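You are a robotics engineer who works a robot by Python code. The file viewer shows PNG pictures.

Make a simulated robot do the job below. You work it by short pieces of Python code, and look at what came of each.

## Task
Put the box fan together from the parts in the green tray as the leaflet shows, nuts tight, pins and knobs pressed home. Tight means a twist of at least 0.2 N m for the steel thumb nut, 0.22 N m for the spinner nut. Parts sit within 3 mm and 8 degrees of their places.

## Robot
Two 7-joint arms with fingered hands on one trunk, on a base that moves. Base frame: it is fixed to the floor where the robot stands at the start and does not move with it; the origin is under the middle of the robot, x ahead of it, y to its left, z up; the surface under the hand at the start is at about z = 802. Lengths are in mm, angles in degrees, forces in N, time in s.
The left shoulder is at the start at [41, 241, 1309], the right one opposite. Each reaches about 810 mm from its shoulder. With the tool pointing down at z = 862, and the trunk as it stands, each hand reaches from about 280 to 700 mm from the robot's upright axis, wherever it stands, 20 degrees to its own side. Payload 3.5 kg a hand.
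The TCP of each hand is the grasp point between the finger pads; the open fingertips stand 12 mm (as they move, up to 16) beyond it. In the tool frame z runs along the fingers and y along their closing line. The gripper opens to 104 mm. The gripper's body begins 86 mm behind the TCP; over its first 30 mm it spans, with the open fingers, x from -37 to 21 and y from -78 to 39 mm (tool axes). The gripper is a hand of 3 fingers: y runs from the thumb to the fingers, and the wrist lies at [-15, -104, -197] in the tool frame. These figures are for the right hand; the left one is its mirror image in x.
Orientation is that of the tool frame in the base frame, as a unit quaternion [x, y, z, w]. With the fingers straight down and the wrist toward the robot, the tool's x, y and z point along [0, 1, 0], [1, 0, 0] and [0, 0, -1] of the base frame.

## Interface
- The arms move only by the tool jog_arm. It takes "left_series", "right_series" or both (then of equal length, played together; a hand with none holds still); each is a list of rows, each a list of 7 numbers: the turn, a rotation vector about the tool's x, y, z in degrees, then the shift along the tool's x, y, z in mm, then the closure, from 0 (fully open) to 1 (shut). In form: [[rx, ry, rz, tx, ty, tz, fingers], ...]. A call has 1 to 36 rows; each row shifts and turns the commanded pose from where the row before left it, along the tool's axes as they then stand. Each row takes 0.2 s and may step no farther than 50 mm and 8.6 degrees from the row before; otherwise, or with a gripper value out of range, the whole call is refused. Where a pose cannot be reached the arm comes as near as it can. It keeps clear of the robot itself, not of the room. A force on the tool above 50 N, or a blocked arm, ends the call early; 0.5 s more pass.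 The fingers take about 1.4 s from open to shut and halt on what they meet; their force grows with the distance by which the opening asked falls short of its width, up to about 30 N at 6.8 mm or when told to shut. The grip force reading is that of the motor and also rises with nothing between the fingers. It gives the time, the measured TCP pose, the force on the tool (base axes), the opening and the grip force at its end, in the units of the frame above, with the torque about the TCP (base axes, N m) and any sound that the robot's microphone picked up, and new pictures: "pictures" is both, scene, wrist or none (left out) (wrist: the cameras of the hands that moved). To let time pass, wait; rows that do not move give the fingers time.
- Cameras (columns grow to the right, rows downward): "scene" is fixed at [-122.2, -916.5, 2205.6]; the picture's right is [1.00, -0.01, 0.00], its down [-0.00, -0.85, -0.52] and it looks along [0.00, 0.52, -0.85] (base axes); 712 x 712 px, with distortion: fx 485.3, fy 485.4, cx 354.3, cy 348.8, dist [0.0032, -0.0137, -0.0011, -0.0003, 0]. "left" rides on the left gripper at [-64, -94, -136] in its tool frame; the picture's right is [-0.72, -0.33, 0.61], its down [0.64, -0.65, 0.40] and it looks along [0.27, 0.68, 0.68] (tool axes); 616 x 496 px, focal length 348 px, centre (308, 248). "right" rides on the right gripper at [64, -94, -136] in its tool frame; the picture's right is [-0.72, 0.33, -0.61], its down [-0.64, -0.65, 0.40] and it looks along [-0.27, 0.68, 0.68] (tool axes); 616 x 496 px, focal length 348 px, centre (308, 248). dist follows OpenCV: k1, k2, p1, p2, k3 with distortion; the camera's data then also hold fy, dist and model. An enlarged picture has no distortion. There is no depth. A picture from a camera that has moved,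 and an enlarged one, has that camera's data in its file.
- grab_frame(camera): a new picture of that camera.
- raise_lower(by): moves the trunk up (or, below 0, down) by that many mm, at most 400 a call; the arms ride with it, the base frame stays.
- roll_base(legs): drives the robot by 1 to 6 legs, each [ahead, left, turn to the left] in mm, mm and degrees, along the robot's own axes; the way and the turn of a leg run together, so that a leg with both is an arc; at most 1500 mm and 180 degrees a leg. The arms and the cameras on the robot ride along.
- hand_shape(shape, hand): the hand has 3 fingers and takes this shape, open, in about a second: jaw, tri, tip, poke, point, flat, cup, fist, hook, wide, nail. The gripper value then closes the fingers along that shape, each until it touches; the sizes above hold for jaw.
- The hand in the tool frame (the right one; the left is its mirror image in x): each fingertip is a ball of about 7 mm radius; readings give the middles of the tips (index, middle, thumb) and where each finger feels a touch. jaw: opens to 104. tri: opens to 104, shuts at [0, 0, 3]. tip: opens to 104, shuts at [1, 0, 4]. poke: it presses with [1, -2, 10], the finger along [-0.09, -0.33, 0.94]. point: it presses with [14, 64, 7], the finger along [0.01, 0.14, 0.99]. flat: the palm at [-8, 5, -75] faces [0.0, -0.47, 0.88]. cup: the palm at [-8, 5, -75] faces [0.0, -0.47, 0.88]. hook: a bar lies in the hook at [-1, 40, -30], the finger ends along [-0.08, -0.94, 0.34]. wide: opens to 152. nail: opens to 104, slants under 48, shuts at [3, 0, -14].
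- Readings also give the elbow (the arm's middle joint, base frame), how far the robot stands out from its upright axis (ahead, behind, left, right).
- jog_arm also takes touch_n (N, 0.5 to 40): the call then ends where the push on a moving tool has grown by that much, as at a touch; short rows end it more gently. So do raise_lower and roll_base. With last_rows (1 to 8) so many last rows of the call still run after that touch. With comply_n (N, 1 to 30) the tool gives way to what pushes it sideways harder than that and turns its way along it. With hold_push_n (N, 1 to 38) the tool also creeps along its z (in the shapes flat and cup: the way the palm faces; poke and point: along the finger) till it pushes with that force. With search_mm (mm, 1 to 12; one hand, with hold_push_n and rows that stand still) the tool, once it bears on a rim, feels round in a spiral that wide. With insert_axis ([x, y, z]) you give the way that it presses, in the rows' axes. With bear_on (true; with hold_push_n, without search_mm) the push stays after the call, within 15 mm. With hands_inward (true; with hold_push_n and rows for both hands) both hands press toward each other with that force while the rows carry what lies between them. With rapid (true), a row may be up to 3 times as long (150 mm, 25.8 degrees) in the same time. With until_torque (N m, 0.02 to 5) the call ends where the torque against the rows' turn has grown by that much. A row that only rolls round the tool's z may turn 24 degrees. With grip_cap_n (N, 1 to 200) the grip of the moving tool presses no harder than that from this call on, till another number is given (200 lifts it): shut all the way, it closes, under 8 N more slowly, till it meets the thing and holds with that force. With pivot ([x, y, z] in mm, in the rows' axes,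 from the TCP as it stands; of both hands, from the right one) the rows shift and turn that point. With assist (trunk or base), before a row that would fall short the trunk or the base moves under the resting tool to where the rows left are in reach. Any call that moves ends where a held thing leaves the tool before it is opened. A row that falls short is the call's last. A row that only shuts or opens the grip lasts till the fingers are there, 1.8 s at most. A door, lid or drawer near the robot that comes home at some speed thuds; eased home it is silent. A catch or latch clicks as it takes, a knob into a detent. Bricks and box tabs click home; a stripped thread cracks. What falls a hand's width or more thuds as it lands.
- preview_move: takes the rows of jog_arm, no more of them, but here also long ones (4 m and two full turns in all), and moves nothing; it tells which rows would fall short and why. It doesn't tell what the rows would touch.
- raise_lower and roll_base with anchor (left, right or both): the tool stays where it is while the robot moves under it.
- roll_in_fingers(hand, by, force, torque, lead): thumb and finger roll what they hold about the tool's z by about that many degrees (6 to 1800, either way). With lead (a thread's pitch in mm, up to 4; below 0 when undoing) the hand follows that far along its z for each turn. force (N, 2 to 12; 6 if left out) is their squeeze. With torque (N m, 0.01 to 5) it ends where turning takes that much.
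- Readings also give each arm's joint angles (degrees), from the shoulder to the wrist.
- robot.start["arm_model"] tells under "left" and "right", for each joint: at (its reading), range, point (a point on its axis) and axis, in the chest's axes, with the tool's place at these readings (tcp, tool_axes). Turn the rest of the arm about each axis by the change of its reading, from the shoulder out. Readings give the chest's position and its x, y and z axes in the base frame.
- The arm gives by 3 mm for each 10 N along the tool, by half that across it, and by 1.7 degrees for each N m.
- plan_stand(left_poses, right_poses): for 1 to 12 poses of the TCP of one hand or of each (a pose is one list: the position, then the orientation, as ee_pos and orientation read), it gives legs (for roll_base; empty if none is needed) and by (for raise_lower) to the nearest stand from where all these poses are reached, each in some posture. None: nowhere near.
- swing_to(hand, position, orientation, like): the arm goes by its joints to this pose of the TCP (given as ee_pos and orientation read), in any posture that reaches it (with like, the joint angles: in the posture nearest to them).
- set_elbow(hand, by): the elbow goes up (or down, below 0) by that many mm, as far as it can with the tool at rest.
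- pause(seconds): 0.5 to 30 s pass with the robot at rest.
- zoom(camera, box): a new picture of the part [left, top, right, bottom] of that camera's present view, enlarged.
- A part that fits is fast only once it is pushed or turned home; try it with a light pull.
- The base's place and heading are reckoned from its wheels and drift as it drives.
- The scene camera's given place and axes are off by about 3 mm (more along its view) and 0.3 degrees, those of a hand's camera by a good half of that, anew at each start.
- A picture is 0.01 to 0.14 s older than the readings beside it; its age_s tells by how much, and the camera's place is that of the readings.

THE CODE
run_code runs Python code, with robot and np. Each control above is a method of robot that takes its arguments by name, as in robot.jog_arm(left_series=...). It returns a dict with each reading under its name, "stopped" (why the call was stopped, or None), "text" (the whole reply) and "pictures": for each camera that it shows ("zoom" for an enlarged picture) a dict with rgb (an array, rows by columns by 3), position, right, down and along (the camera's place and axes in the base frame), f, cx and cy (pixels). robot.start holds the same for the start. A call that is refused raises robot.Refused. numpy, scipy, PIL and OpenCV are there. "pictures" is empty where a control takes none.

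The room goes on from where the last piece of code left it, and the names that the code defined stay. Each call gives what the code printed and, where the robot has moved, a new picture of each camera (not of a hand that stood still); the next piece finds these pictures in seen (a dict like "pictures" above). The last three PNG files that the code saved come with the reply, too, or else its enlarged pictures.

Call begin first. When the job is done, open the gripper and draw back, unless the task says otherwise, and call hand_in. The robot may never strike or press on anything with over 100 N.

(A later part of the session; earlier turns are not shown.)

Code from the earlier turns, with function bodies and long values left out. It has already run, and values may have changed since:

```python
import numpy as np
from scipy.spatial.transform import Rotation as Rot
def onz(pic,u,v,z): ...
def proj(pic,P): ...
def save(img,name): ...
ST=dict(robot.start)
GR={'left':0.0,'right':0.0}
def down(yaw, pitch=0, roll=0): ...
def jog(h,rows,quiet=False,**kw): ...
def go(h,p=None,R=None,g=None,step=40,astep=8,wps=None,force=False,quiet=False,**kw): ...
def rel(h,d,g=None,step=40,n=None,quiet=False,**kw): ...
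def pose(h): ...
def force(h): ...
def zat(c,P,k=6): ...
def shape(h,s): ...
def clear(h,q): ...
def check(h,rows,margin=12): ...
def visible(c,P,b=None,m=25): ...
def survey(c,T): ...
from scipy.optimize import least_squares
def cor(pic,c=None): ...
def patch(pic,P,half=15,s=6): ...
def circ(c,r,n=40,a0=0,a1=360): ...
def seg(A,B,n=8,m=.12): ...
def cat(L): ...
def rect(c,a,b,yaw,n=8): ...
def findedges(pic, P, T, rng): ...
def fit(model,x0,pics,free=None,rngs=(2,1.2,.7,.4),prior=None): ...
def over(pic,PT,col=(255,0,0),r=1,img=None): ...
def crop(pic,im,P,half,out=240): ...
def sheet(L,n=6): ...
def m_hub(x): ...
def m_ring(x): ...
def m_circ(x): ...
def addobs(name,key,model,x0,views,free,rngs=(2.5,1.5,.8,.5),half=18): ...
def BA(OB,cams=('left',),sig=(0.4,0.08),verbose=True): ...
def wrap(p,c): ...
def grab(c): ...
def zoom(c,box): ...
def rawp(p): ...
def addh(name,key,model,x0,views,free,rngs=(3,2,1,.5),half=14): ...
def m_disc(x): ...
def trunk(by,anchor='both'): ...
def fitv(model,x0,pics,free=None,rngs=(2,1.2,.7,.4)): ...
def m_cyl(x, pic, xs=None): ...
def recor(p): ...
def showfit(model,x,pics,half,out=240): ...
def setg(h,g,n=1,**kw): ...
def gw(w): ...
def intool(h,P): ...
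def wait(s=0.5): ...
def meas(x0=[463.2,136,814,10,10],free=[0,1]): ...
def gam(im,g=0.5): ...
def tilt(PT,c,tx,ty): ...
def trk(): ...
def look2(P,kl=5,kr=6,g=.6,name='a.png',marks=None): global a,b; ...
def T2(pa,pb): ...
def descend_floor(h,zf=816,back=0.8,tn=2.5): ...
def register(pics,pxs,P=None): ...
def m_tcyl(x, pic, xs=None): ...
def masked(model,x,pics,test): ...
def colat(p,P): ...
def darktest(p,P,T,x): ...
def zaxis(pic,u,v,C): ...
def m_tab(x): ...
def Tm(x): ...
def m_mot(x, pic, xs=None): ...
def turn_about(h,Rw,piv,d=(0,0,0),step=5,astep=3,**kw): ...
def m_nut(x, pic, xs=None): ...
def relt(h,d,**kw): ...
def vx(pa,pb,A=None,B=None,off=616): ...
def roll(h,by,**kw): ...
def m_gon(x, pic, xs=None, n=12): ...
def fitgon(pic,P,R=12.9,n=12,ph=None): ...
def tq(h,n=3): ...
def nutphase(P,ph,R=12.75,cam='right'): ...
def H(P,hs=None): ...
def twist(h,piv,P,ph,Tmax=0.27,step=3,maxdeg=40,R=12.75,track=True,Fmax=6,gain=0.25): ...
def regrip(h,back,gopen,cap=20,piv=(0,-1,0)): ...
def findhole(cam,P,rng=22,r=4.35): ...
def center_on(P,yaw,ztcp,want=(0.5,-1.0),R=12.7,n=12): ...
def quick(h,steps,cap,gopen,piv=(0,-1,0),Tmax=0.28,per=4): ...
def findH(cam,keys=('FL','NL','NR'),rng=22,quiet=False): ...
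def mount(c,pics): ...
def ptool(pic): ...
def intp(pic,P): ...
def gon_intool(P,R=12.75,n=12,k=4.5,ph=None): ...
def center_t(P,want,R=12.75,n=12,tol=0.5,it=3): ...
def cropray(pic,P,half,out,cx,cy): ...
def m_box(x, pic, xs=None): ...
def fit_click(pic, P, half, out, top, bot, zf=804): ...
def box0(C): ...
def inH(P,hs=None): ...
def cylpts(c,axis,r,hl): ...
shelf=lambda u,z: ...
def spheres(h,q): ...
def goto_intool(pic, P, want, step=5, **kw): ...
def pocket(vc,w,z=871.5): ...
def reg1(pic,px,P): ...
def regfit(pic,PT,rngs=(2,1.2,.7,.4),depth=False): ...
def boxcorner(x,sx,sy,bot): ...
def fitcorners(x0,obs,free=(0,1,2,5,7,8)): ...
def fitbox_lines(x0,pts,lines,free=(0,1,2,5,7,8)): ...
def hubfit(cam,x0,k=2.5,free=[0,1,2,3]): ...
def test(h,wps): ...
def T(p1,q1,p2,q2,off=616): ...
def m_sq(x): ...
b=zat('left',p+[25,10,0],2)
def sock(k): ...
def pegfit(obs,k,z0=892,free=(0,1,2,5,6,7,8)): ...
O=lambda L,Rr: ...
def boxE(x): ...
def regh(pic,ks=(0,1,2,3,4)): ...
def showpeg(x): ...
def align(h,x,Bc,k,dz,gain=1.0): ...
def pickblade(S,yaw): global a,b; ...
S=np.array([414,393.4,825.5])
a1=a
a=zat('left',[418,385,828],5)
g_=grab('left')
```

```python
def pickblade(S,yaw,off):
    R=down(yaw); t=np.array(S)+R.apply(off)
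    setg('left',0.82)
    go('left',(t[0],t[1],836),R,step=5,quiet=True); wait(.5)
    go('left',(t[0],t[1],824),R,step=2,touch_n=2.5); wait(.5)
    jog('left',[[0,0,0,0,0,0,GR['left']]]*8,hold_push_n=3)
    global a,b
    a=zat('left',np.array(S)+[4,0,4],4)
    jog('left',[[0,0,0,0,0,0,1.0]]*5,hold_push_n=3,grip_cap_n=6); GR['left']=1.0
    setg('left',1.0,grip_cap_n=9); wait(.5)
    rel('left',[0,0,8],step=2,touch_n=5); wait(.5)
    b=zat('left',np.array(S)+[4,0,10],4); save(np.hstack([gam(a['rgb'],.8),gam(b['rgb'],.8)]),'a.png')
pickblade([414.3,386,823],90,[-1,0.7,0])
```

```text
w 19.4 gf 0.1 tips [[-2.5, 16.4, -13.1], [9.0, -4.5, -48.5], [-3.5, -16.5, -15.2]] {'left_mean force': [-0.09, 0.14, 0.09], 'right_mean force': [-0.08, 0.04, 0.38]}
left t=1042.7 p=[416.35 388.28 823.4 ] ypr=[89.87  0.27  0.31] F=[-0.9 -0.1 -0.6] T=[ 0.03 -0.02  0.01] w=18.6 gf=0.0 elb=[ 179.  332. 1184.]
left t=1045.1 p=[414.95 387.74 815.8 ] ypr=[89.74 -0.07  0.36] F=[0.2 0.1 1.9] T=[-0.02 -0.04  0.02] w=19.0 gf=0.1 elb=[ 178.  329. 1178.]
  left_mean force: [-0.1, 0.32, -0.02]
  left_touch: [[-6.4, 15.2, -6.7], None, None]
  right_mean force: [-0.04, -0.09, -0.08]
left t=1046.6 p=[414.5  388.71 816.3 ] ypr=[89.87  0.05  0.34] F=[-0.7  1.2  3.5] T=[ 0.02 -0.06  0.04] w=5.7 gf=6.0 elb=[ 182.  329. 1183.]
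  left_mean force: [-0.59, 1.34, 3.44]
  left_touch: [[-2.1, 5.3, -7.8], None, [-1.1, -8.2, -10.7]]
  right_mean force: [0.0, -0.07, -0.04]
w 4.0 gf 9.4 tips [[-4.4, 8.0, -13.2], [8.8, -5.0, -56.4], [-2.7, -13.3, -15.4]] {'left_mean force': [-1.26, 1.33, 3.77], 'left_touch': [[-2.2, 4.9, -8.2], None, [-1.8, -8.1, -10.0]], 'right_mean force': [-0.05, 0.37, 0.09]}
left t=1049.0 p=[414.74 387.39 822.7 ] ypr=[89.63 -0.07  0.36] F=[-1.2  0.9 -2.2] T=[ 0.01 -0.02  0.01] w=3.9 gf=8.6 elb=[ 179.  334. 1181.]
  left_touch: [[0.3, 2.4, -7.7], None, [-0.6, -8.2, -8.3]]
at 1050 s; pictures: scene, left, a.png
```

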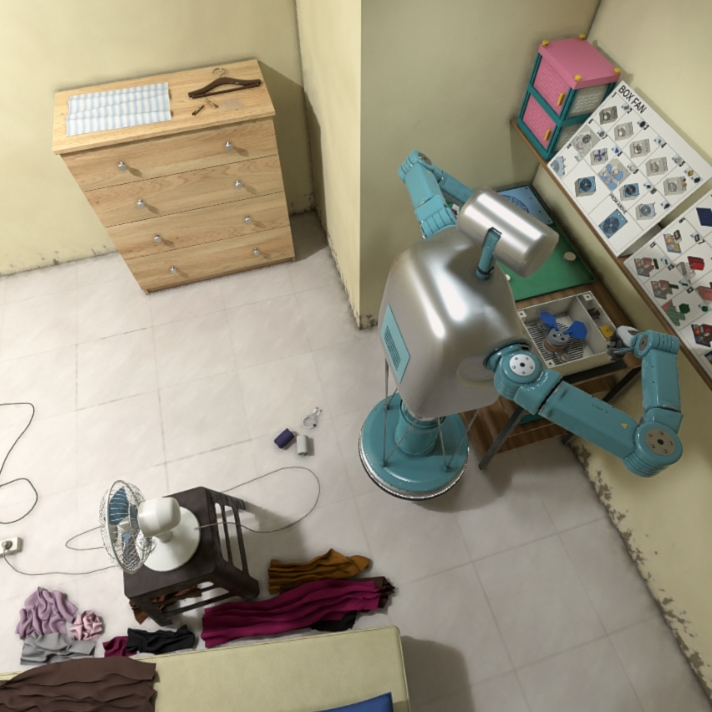

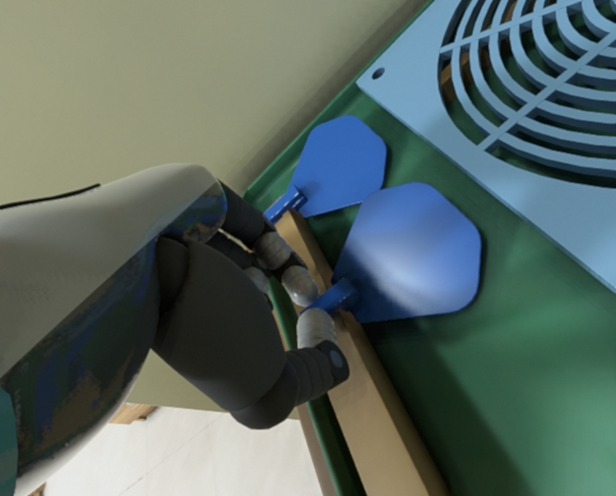

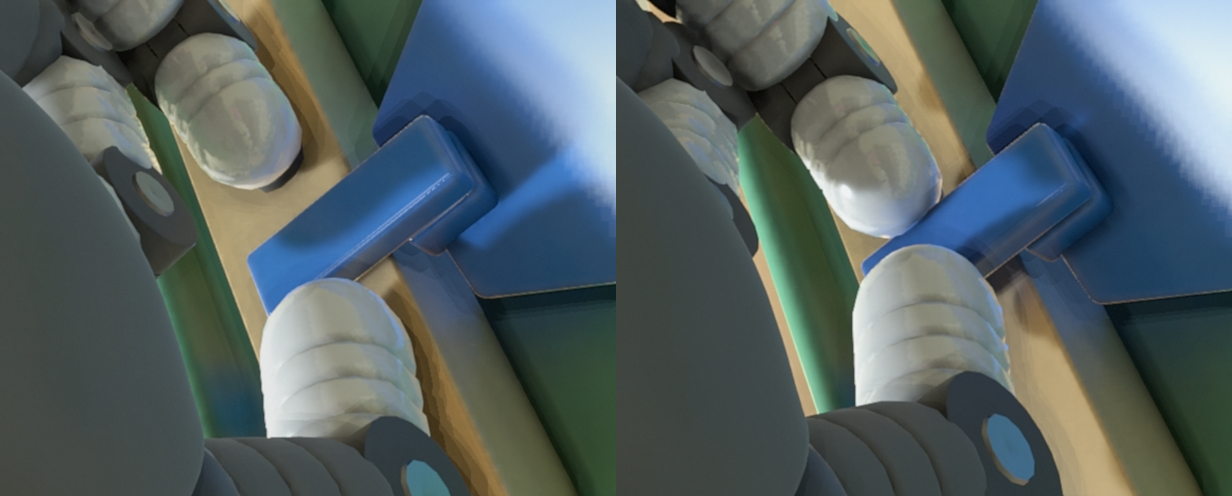

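```python
rel('left',[0,0,22],step=3,touch_n=5); 
R=down(90); R1=down(-0.6)
s3=sock(3); print(s3)
tt=s3-R1.apply([0.5,-2.5,0])
go('left',wps=[((430,380,925),R),((480,100,940),down(45)),((510,-60,940),R1),((tt[0],tt[1],935),R1)],step=20,astep=5)
go('left',(tt[0],tt[1],893),R1,step=6,touch_n=3); wait(.5)
look2(sock(3)+[0,-5,10],4.5,9,0.7)
```

```text
left t=1051.4 p=[415.67 388.06 844.7 ] ypr=[89.63  0.05  0.34] F=[-0.1  0.3 -0.4] T=[ 0.01 -0.    0.  ] w=4.0 gf=9.0 elb=[ 172.  334. 1195.]
  left_touch: [[1.4, 2.6, -7.9], None, [1.2, -8.0, -6.9]]
[ 510.8 -229.3  870. ]
left t=1058.7 p=[ 512.48 -111.27  937.4 ] ypr=[-0.4  -0.02 -0.16] F=[0.  0.1 0.5] T=[-0.02  0.01  0.  ] w=0.1 gf=8.9 elb=[ 369.  177. 1081.]
  STOPPED: stopped in row 35 (left hand): the held thing left the tool; the commanded pose is now the measured one
  stopped in row 35 (left hand): the held thing left the tool; the commanded pose is now the measured one
left t=1064.1 p=[ 513.25 -231.23  894.9 ] ypr=[-0.4   0.07 -0.09] F=[ 0.9  0.3 -0.1] T=[-0.03 -0.02 -0.01] w=0.1 gf=9.0 elb=[ 388.   63. 1050.]
at 1065 s; pictures: scene, left, a.png
```

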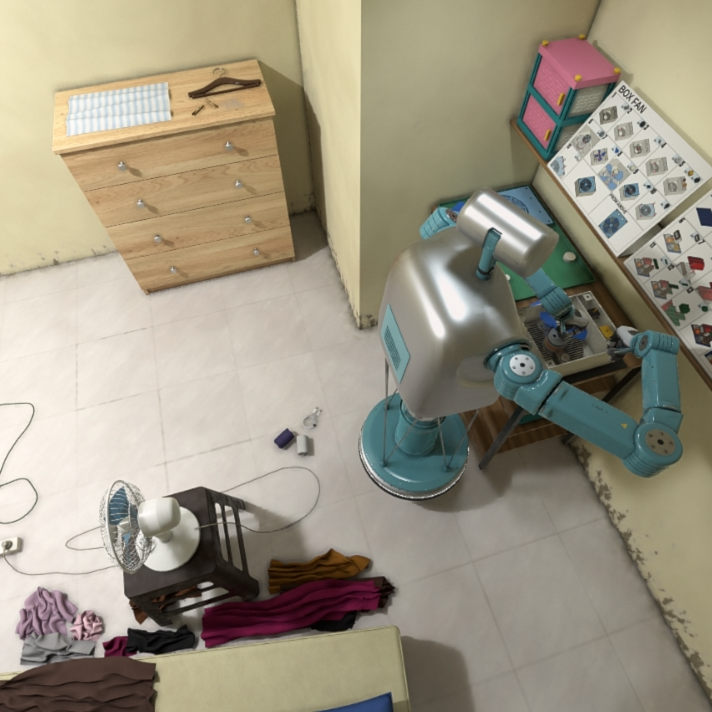

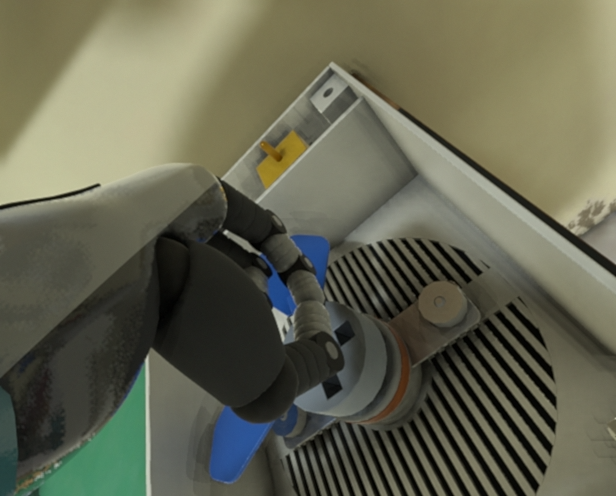

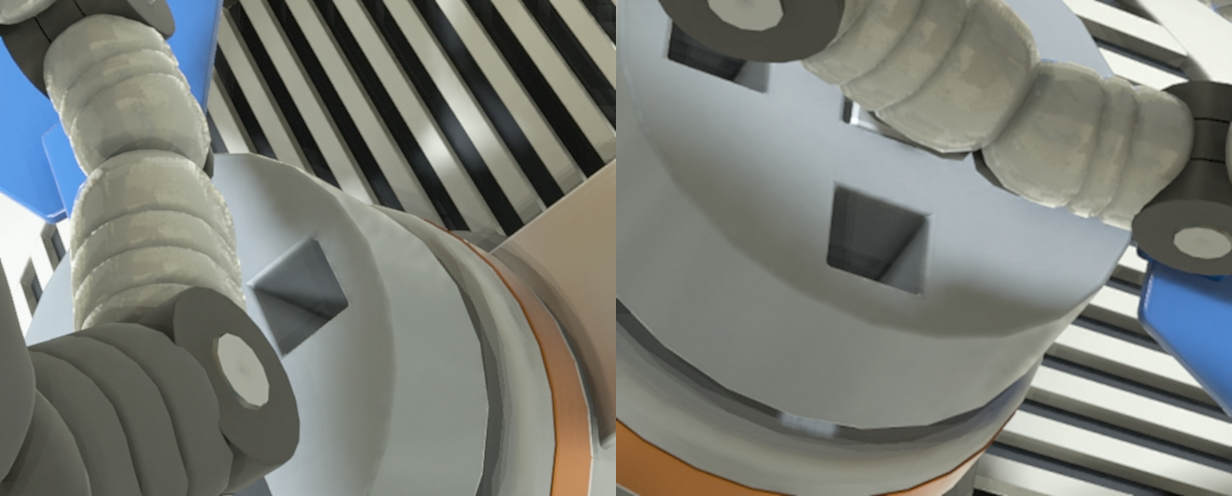

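```python
print(ST['text'][:600])
go('left',(513,-231,950),down(0),step=20)
go('left',(540,-60,970),down(0),step=30); wait(.5)
g1=grab('left'); g2=grab('right')
save(np.hstack([gam(g1['rgb'],.7),gam(g2['rgb'],.7)]),'a.png')
z_=zat('scene',[500,-120,830],5); save(z_['rgb'],'b.png')
```

```text
time_s: 1064.6
left_ee_pos: [557.0, -80.7, 894.9]
left_orientation: [0.605, 0.797, -0.001, 0.001]
left_contact_force: [0.7, -0.6, 0.1]
left_mean force: [0.07, -0.05, 0.17]
left_wrist_torque: [-0.01, -0.01, 0.01]
left_grip_width: 0.1
left_grip_force: 8.9
left_shape: nail
left_fingertips: [[-5.1, 2.5, -15.2], [8.8, -1.2, -58.6], [-3.2, -9.3, -16.2]]
left_joint angles: [61.8, 11.4, -80.3, 107.9, 20.1, -99.4, 83.7]
left_elbow: [355.1, 168.5, 1051.0]
right_ee_pos: [606.1, -226.9, 1019.7]
right_orientation: [0.122, 0.992, -0.023, -0.002]
right_contact_force: [0.4, 1.1, 0.2]
right_mean force: [-0.14,
left t=1065.7 p=[ 511.97 -230.97  948.3 ] ypr=[-0.31  0.27  0.21] F=[1.  0.5 0. ] T=[0.03 0.01 0.01] w=0.1 gf=8.6 elb=[ 409.   54. 1082.]
left t=1067.3 p=[538.81 -61.19 968.9 ] ypr=[ 0.1  -0.21  0.27] F=[-0.4 -0.4  0.3] T=[-0.04 -0.01  0.  ] w=0.1 gf=8.9 elb=[ 359.  218. 1122.]
at 1068 s; pictures: scene, left, a.png, b.png
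```

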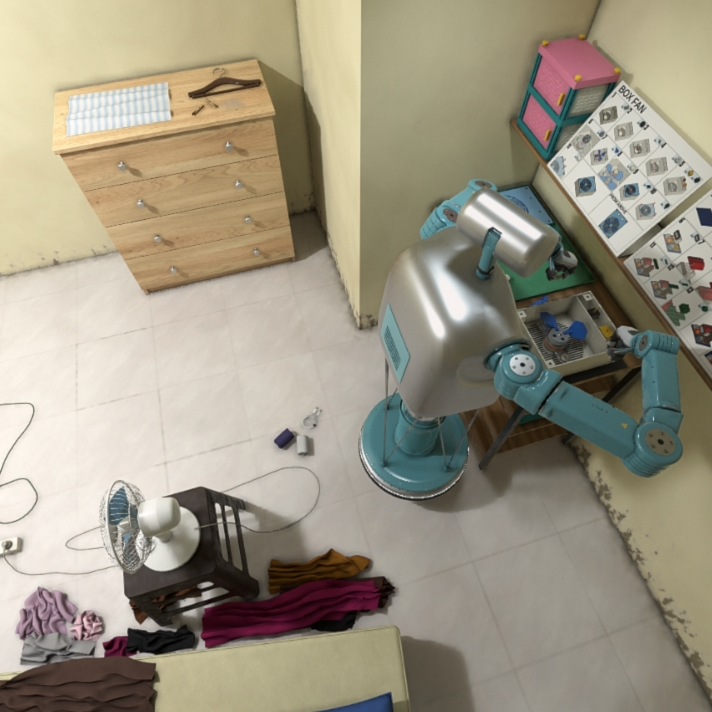

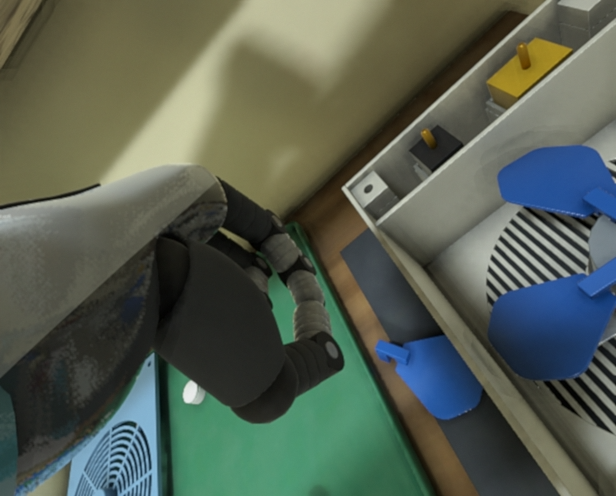

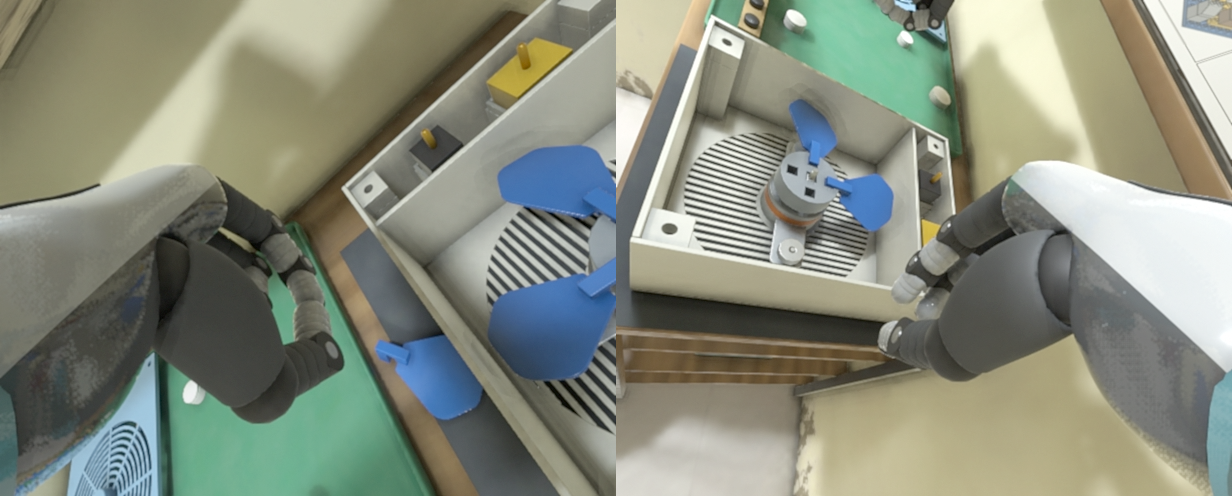

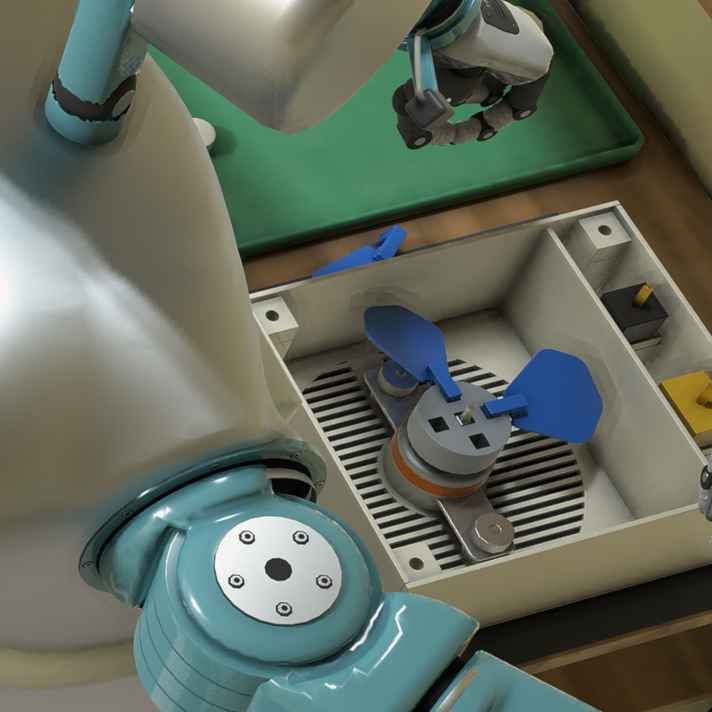

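```python
P0=onz(g1,392,350,822); print(P0, onz(g1,440,380,810))
shape('left','tip'); setg('left',0.6)
go('left',(560,-20,925),down(-40),step=20); wait(.5)
f1=zat('left',[530,-45,815],2.6)
go('left',(545,-50,925),down(20),step=20); wait(.5)
f2=zat('left',[530,-45,815],2.6)
save(np.hstack([gam(f1['rgb'],.7),gam(f2['rgb'],.7)]),'a.png')
```

```text
[569.31 -37.48 822.  ] [532.06 -56.05 810.  ]
left t=1068.7 p=[538.94 -61.43 969.  ] ypr=[ 0.17 -0.28  0.37] F=[-0.4 -0.1 -0.7] T=[0.02 0.   0.02] w=96.6 gf=0.0 elb=[ 358.  218. 1122.]
[[0.5, 57.8, 3.3], [8.8, -4.4, -48.2], [-0.8, -56.2, 3.2]]
w 41.2 gf 0.0 tips [[-0.4, 26.8, 4.5], [9.0, -4.2, -47.3], [0.3, -29.0, 3.1]] {'left_mean force': [0.04, 0.01, -0.14], 'right_mean force': [-0.06, -0.12, -0.06]}
left t=1071.9 p=[561.54 -19.64 925.2 ] ypr=[-40.08   0.51  -0.47] F=[-0.2 -0.5  1.2] T=[0.01 0.01 0.  ] w=42.1 gf=0.0 elb=[ 303.  274. 1137.]
left t=1074.7 p=[545.21 -48.66 923.8 ] ypr=[20.1   0.15  0.46] F=[0.2 0.1 0.9] T=[-0.01 -0.04  0.03] w=42.1 gf=0.0 elb=[ 359.  192. 1088.]
at 1075 s; pictures: scene, left, a.png
```

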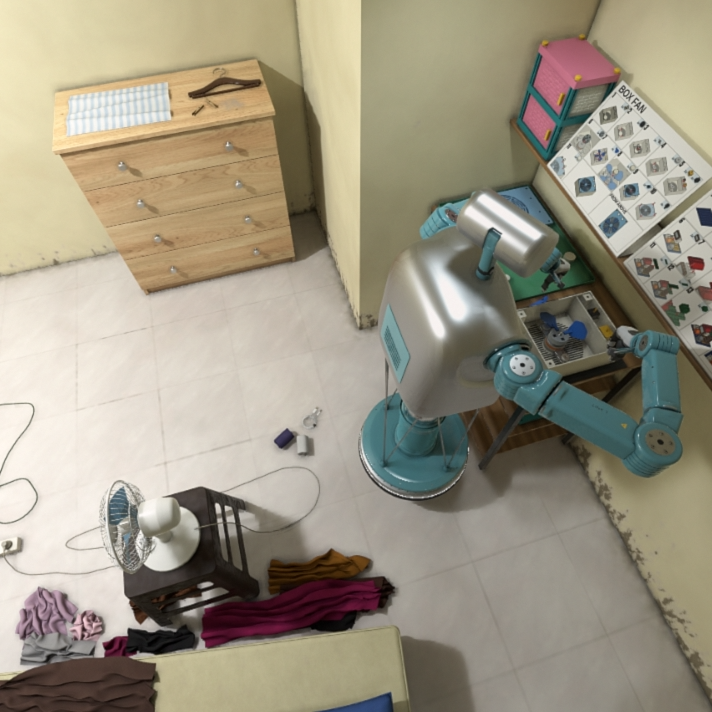

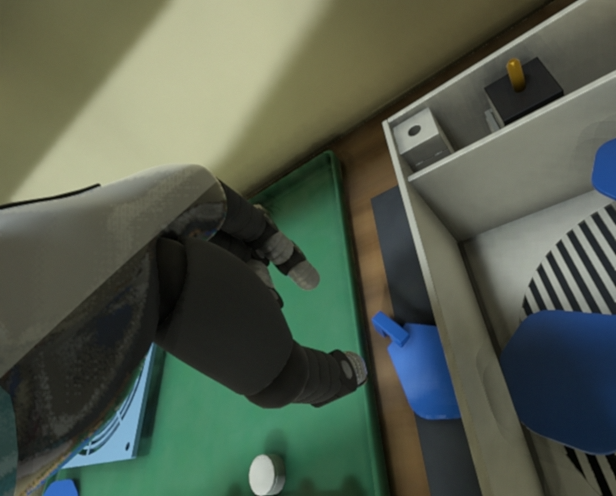

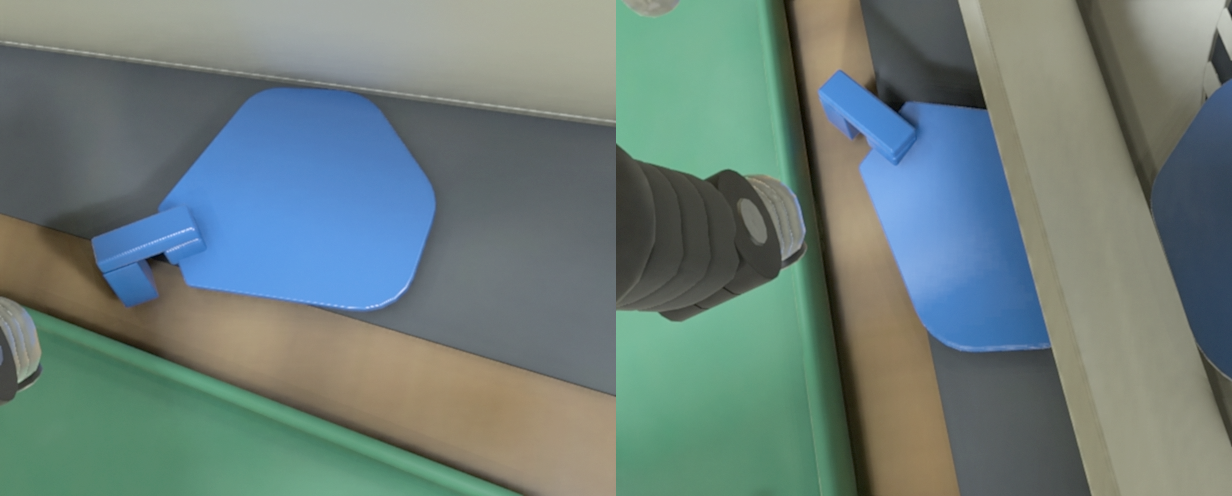

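```python
def bladefit(obs,x0):
    # x: origin(3), rotvec deg(3); obs: (pic,point in blade frame,px)
    def res(x):
        R=Rot.from_rotvec(np.radians(x[3:])); return np.concatenate([(proj(p,x[:3]+R.apply(q))[0]-np.array(px))*np.linalg.norm(x[:3]-p['position'])/p['f'] for p,q,px in obs])
    o=least_squares(res,x0); R=Rot.from_rotvec(np.radians(o.x[3:])); print('origin',o.x[:3].round(2),'ypr',R.as_euler('ZYX',degrees=True).round(1),'err',np.abs(o.fun).max().round(2)); return o.x[:3],R
for q1,q2 in [((92,239),(840,70)),((98,264),(820,90)),((183,206),(914,128)),((194,228),(895,153)),((159,296),(853,140)),((187,286),(860,168)),((380,308),(955,349))]: T(f1,q1,f2,q2)
TOP={'il':(-4.5,4.6,5.2),'ir':(-4.5,-4.6,5.2),'ol':(23.5,4.6,5.2),'or':(23.5,-4.6,5.2)}
obs=[(f1,TOP['il'],(92,239)),(f1,TOP['ir'],(98,264)),(f1,TOP['ol'],(183,206)),(f1,TOP['or'],(194,228)),(f1,(-5,-5,0),(104,273)),(f1,(-5,-5,-17.4),(128,307)),(f1,(5,-5,-17.4),(159,296)),
(f2,TOP['il'],(840-616,70)),(f2,TOP['ir'],(820-616,90)),(f2,TOP['ol'],(914-616,128)),(f2,TOP['or'],(895-616,153)),(f2,(5,-5,-17.4),(853-616,140))]
ob,Rb=bladefit(obs,np.r_[575,-35,820,0,0,-150])
```

```text
[585.58 -31.71 819.12] [1.66, 1.66]
[580.38 -25.09 821.24] [1.53, 1.53]
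[564.17 -48.57 813.8 ] [1.68, 1.68]
[557.73 -42.73 817.14] [1.78, 1.78]
[570.11 -23.38 800.57] [1.5, 1.5]
[558.73 -27.77 809.19] [1.82, 1.82]
[511.77 -38.74 796.28] [4.3, 4.3]
origin [578.9  -29.75 815.5 ] ypr [-142.2   10.9  -17.7] err 2.12
at 1075 s; pictures: none, as the robot has not moved
```

```python
for z in(802,808,815):
    print(z,'f1 rim edge',onz(f1,30,308,z).round(1),onz(f1,515,493,z).round(1),'f2 rim',onz(f2,792-616,60,z).round(1),onz(f2,850-616,440,z).round(1))
print('housing foot',onz(f1,10,46,804),onz(f1,600,122,804),'top',onz(f2,962-616,10,900))
go('left',(590,-25,880),down(-52),step=12); wait(.5)
f3=zat('left',[575,-30,815],4)
save(gam(f3['rgb'],.7),'a.png')
```

```text
802 f1 rim edge [611.  -7. 802.] [481.4  -6.2 802. ] f2 rim [600.2  -7.9 802. ] [488.9  -7.7 802. ]
808 f1 rim edge [607.2  -6.9 808. ] [480.6  -6.1 808. ] f2 rim [597.3 -11.  808. ] [488.7 -10.8 808. ]
815 f1 rim edge [602.9  -6.8 815. ] [479.8  -6.  815. ] f2 rim [594.  -14.7 815. ] [488.3 -14.4 815. ]
housing foot [651.63 -93.28 804.  ] [477.6  -93.16 804.  ] top [551.82 -95.91 900.  ]
left t=1077.4 p=[590.33 -24.46 881.7 ] ypr=[-52.     0.21   0.15] F=[-0.4  0.1  0. ] T=[ 0.    0.   -0.01] w=42.1 gf=0.1 elb=[ 332.  251. 1132.]
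at 1078 s; pictures: scene, left, a.png
```

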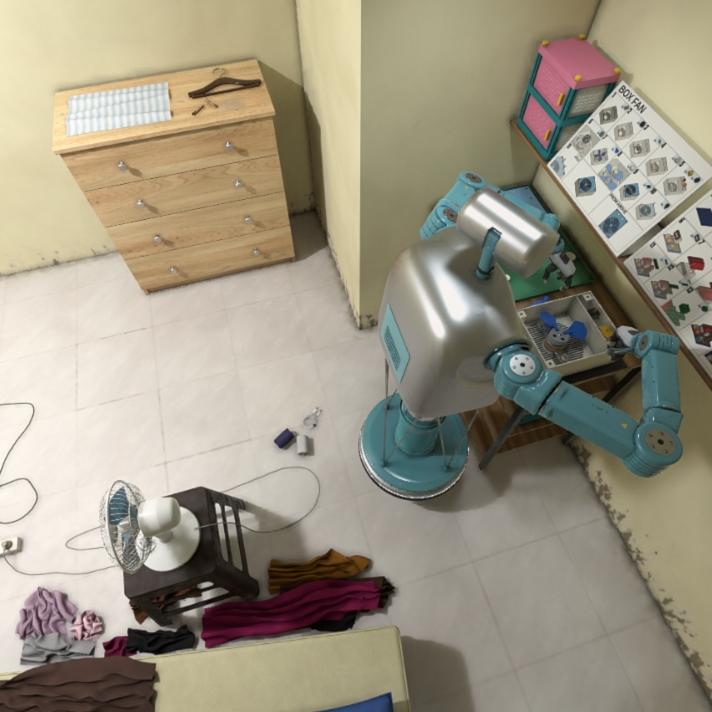

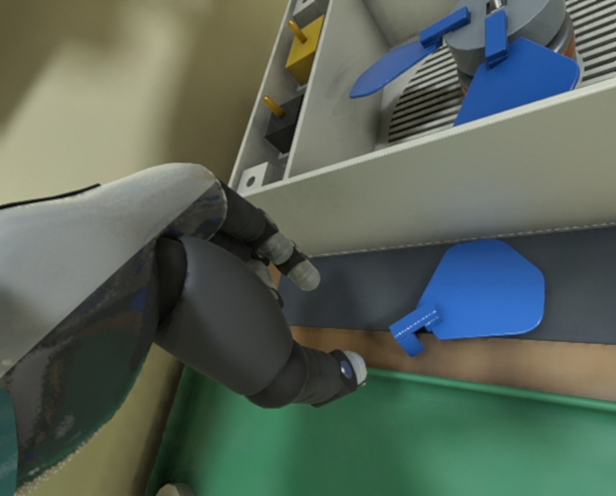

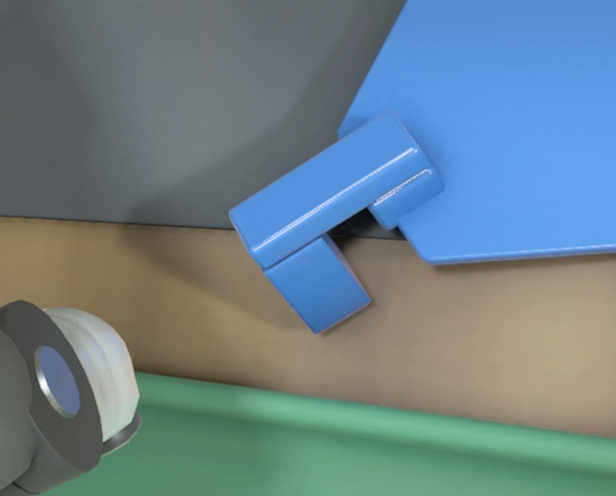

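```python
o3=[(f3,TOP['il'],(228,212)),(f3,TOP['ir'],(250,252)),(f3,TOP['ol'],(389,112)),(f3,TOP['or'],(420,150)),(f3,(-5,-5,0),(265,272)),(f3,(5,-5,0),(327,234)),(f3,(-5,-5,-17.4),(316,335)),(f3,(5,-5,-17.4),(372,301))]
bladefit(o3,np.r_[578,-30,816,0,0,-142])
ob,Rb=bladefit(obs+o3+o3,np.r_[578,-30,816,0,0,-142])
for q in[(-5,-5,-17.4),(5,-5,-17.4),(-5,5,-17.4),(5,5,-17.4),(4,0,0),(4,0,2)]: print(q,(ob+Rb.apply(q)).round(1))
for z in(812,815): print(onz(f3,150,378,z),onz(f3,600,440,z))
```

```text
origin [577.73 -31.39 817.87] ypr [-142.5    9.2  -16.9] err 0.76
origin [577.56 -30.77 818.33] ypr [-142.1   10.1  -17.3] err 2.43
(-5, -5, -17.4) [577.4 -18.3 804.3]
(5, -5, -17.4) [569.7 -24.3 802.6]
(-5, 5, -17.4) [583.7 -25.5 801.4]
(5, 5, -17.4) [575.9 -31.5 799.6]
(4, 0, 0) [574.5 -33.2 817.6]
(4, 0, 2) [574.6 -33.9 819.5]
[600.51  -8.75 812.  ] [534.91  -8.51 812.  ]
[598.76  -8.45 815.  ] [534.14  -8.21 815.  ]
at 1078 s; pictures: none, as the robot has not moved
```

```python
R=down(-52); mid=ob+Rb.apply([3,0,-1]); t=mid+R.apply([0,1,-3.5]); print(t)
setg('left',0.78)
go('left',(t[0],t[1],860),R,step=8,touch_n=3,quiet=True)
go('left',(t[0],t[1],836),R,step=3,touch_n=2.5); wait(.5)
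a=zat('left',mid,4); save(gam(a['rgb'],.7),'a.png')
z_=zat('scene',[590,-70,890],8); save(z_['rgb'],'b.png')
```

```text
[575.8  -33.04 820.36]
w 22.0 gf 0.0 tips [[-0.9, 12.4, 1.1], [8.7, -3.5, -49.6], [-1.5, -12.4, 2.1]] {'left_mean force': [-0.07, -0.07, -0.14], 'right_mean force': [-0.11, 0.27, 0.02]}
left t=1082.7 p=[573.27 -33.51 834.8 ] ypr=[-51.9   -0.21  -0.15] F=[ 0.4 -0.  -0.1] T=[-0.04  0.   -0.01] w=22.1 gf=0.0 elb=[ 328.  244. 1108.]
at 1083 s; pictures: scene, left, a.png, b.png
```

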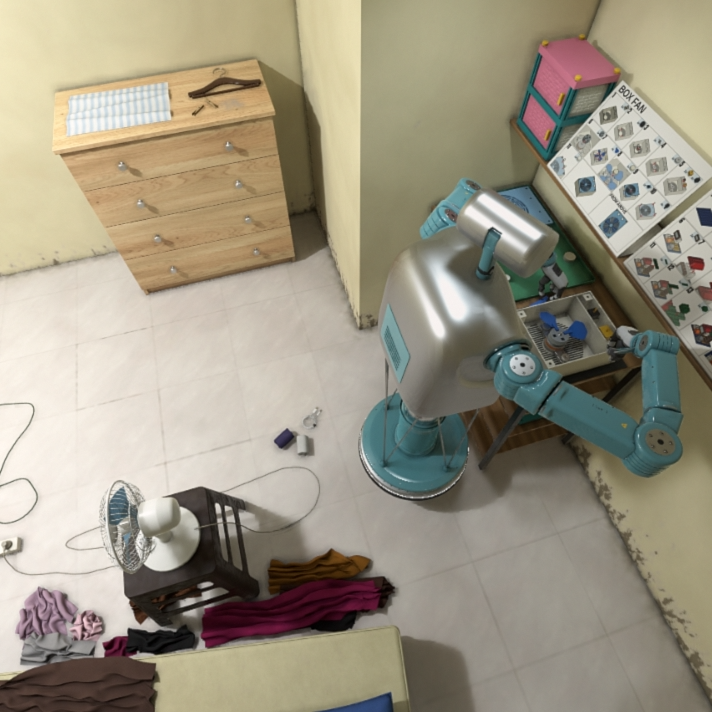

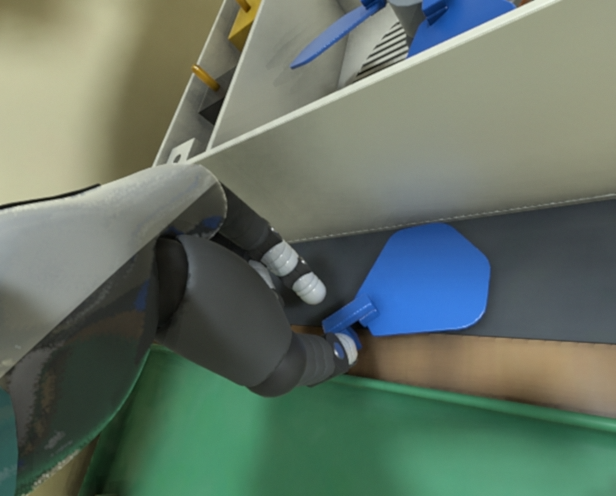

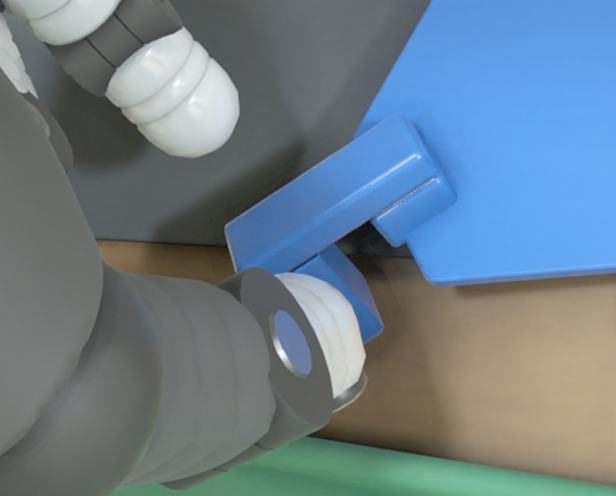

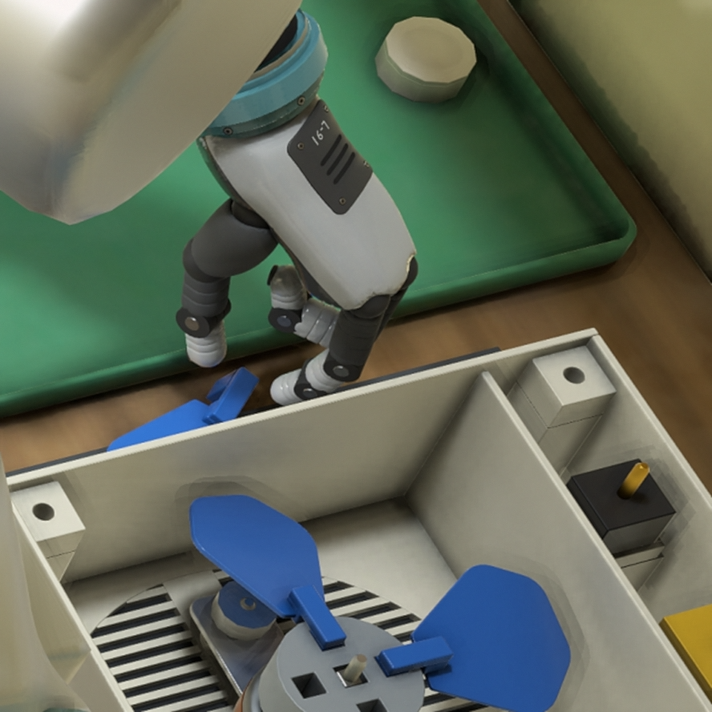

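```python
o4=[(a,TOP['il'],(225,227)),(a,TOP['ol'],(400,112)),(a,TOP['or'],(428,152)),(a,(5,-5,0),(319,252)),(a,(5,-5,-17.4),(384,329))]
def bladefit_t(obs,o0,R):
    def res(x): return np.concatenate([(proj(p,x+R.apply(q))[0]-np.array(px))*np.linalg.norm(x-p['position'])/p['f'] for p,q,px in obs]+[[0.3*(x[2]-o0[2])]])
    o=least_squares(res,o0); print(o.x.round(2),np.abs(o.fun).max().round(2)); return o.x
o_=bladefit_t(o4,ob,Rb); m_=intp(a,o_+Rb.apply([3,0,-1])); print(m_, ST['left_fingertips'])
d=m_-np.array([0,-1,3.5]); print(d)
relt('left',[d[0],d[1],0],step=1); wait(.5)
rel('left',[0,0,-d[2]],step=1.5,touch_n=2.5); wait(.5)
a=zat('left',mid,4); save(gam(a['rgb'],.7),'a.png')
```

```text
[578.17 -31.45 818.83] 0.66
[ 0.92 -0.72 18.73] [[-0.4, 18.9, 3.7], [9.1, -4.0, -46.4], [0.0, -20.1, 3.6]]
[ 0.92  0.28 15.23]
left t=1083.6 p=[575.77 -32.77 836.4 ] ypr=[-51.9  -0.1  -0.2] F=[-0.2  0.3 -0.5] T=[ 0.05 -0.01 -0.01] w=22.1 gf=0.1 elb=[ 326.  241. 1108.]
left t=1086.7 p=[573.38 -35.31 821.6 ] ypr=[-51.9  -0.1  -0.2] F=[ 0.3 -0.3  0.4] T=[ 0.    0.01 -0.02] w=21.8 gf=0.1 elb=[ 332.  240. 1106.]
at 1087 s; pictures: scene, left, a.png
```

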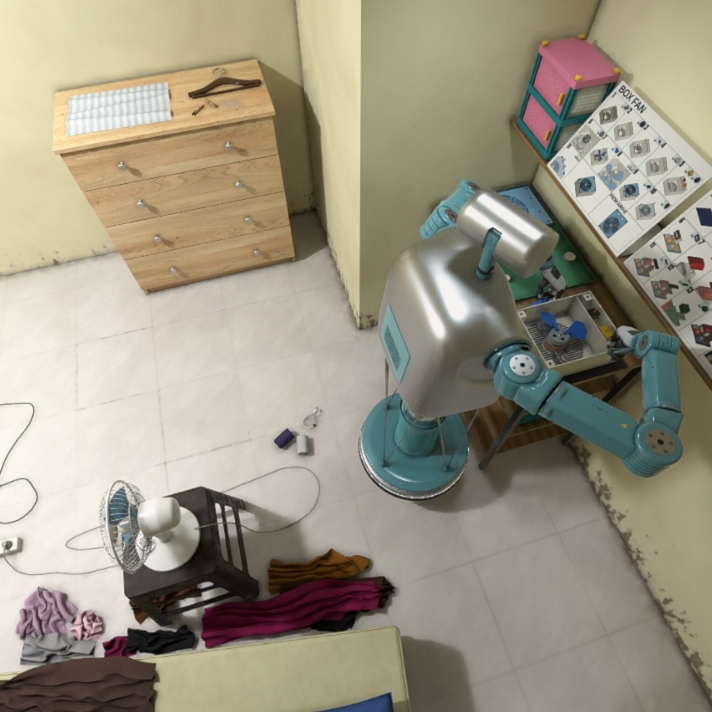

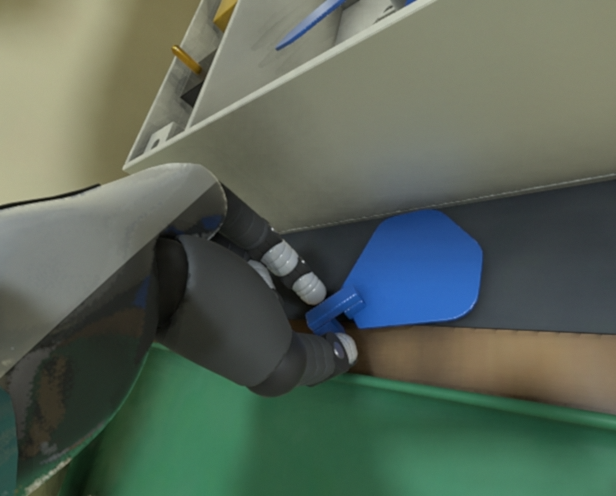

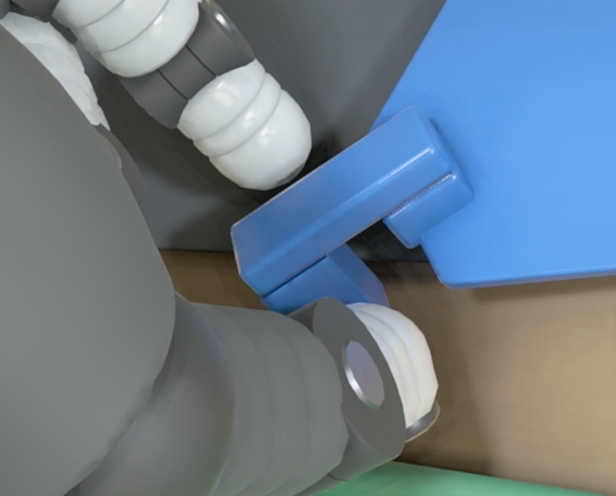

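```python
a1=a
setg('left',1.0,grip_cap_n=7); wait(.5)
setg('left',1.0,grip_cap_n=11); wait(.5)
a=zat('left',mid,4); save(np.hstack([gam(a1['rgb'],.7),gam(a['rgb'],.7)]),'a.png')
```

```text
w 5.9 gf 7.3 tips [[-1.1, 7.5, 3.8], [9.8, -3.9, -52.2], [0.3, -11.2, 3.2]] {'left_mean force': [0.1, 0.02, 0.02], 'left_touch': [[-0.4, 3.3, 2.9], None, [-0.2, -6.5, 3.7]], 'right_mean force': [-0.17, -0.04, -0.28]}
w 6.4 gf 11.1 tips [[-1.1, 7.5, 3.8], [9.0, -2.0, -58.1], [0.7, -11.9, 1.2]] {'left_mean force': [-0.15, 0.29, 0.33], 'left_touch': [[-0.9, 2.3, 2.7], None, [0.3, -6.7, 3.1]], 'right_mean force': [0.19, -0.04, 0.06]}
at 1090 s; pictures: scene, left, a.png
```

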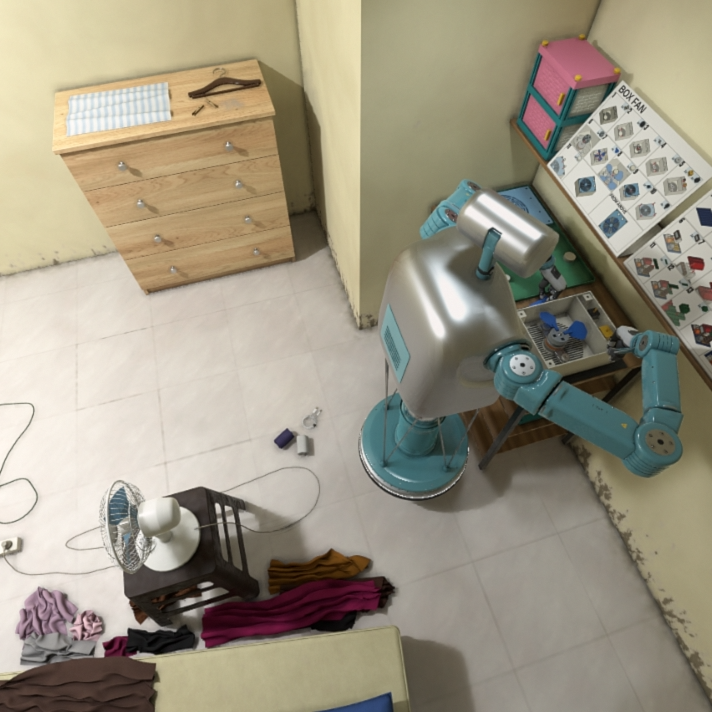

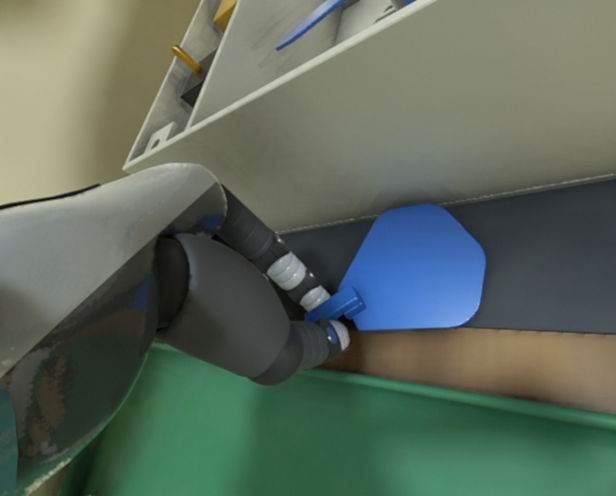

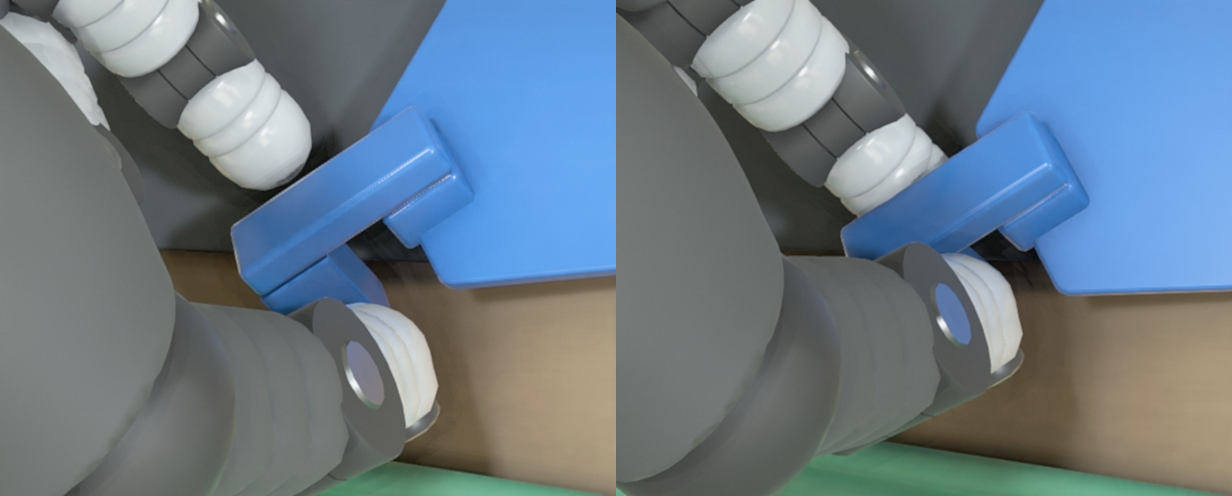

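```python
rel('left',[0,3,10],step=2,touch_n=4,quiet=True)
rel('left',[0,12,12],step=3,touch_n=4); wait(.5)
def zt(cam,q,k):
    p,R=pose('left'); return zat(cam,p+R.apply(q),k)
a=zoom('left',[280,190,520,383]); wait(4); b=zoom('left',[280,190,520,383])
print(np.abs(a['rgb'].astype(int)-b['rgb']).mean(),ST['left_grip_width'],ST.get('left_touch'))
save(np.hstack([gam(a['rgb'],.7),gam(b['rgb'],.7)]),'a.png')
```

```text
left t=1093.3 p=[573.85 -19.53 841.8 ] ypr=[-51.9  -0.1  -0.2] F=[ 0.2  0.1 -0.5] T=[0.04 0.01 0.01] w=5.0 gf=10.7 elb=[ 323.  252. 1119.]
  left_touch: [[-0.4, 4.1, 5.0], None, [-0.5, -5.5, 3.6]]
4.775193976050831 5.0 [[-0.9, 4.4, 4.8], None, [0.6, -6.1, 2.8]]
at 1098 s; pictures: scene, left, a.png
```

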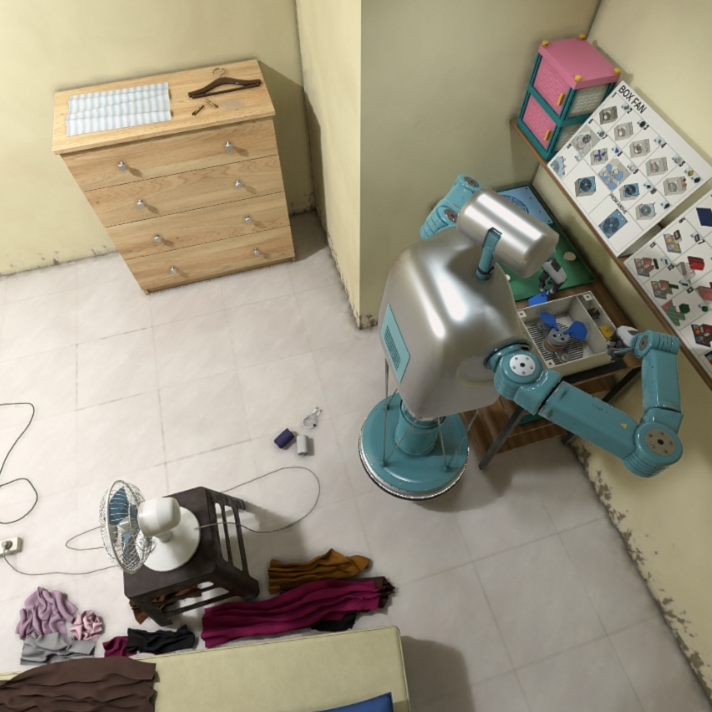

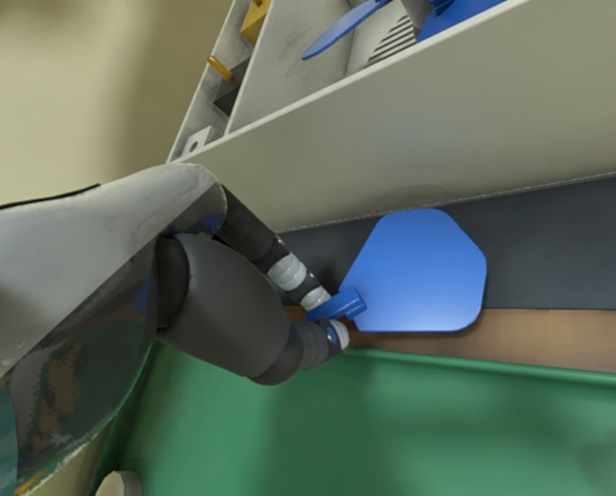

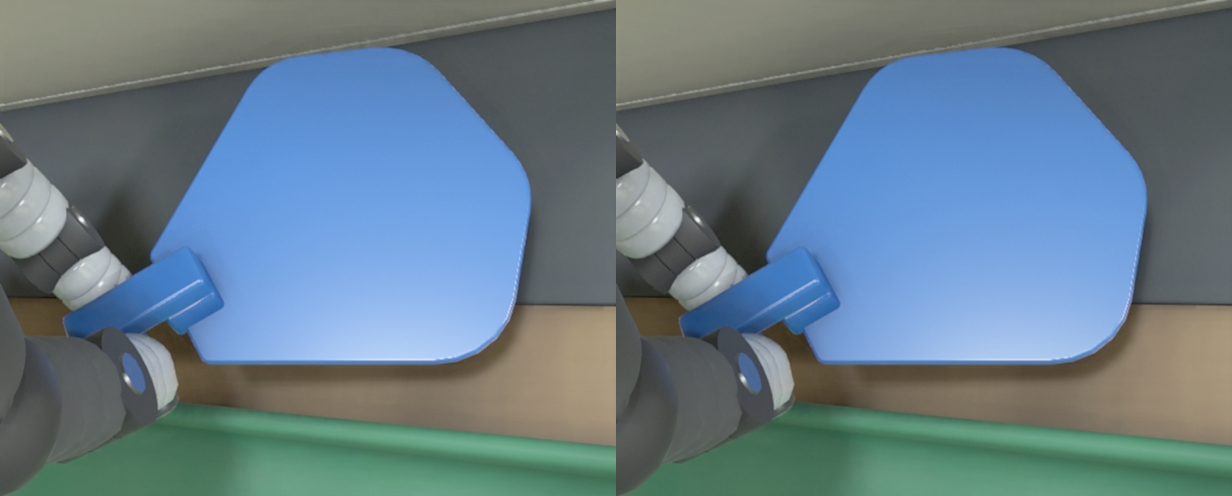

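```python
go('left',(580,60,860),down(-52),step=10,quiet=True)
go('left',(560,60,945),down(-2),step=8,astep=3); wait(.5)
b=zoom('left',[280,190,520,383]); 
p,R=pose('left'); c=zat('right',p+R.apply([-20,0,8]),7)
save(np.hstack([gam(b['rgb'],.7),gam(c['rgb'],.7)]),'a.png')
```

```text
left t=1103.9 p=[559.99  58.41 945.7 ] ypr=[-1.94 -0.14  0.18] F=[0.2 0.3 0. ] T=[ 0.03 -0.02  0.02] w=5.1 gf=10.7 elb=[ 282.  293. 1155.]
  left_touch: [[-1.5, 2.5, 4.5], None, [-1.2, -6.5, 3.1]]
at 1104 s; pictures: scene, left, a.png
```

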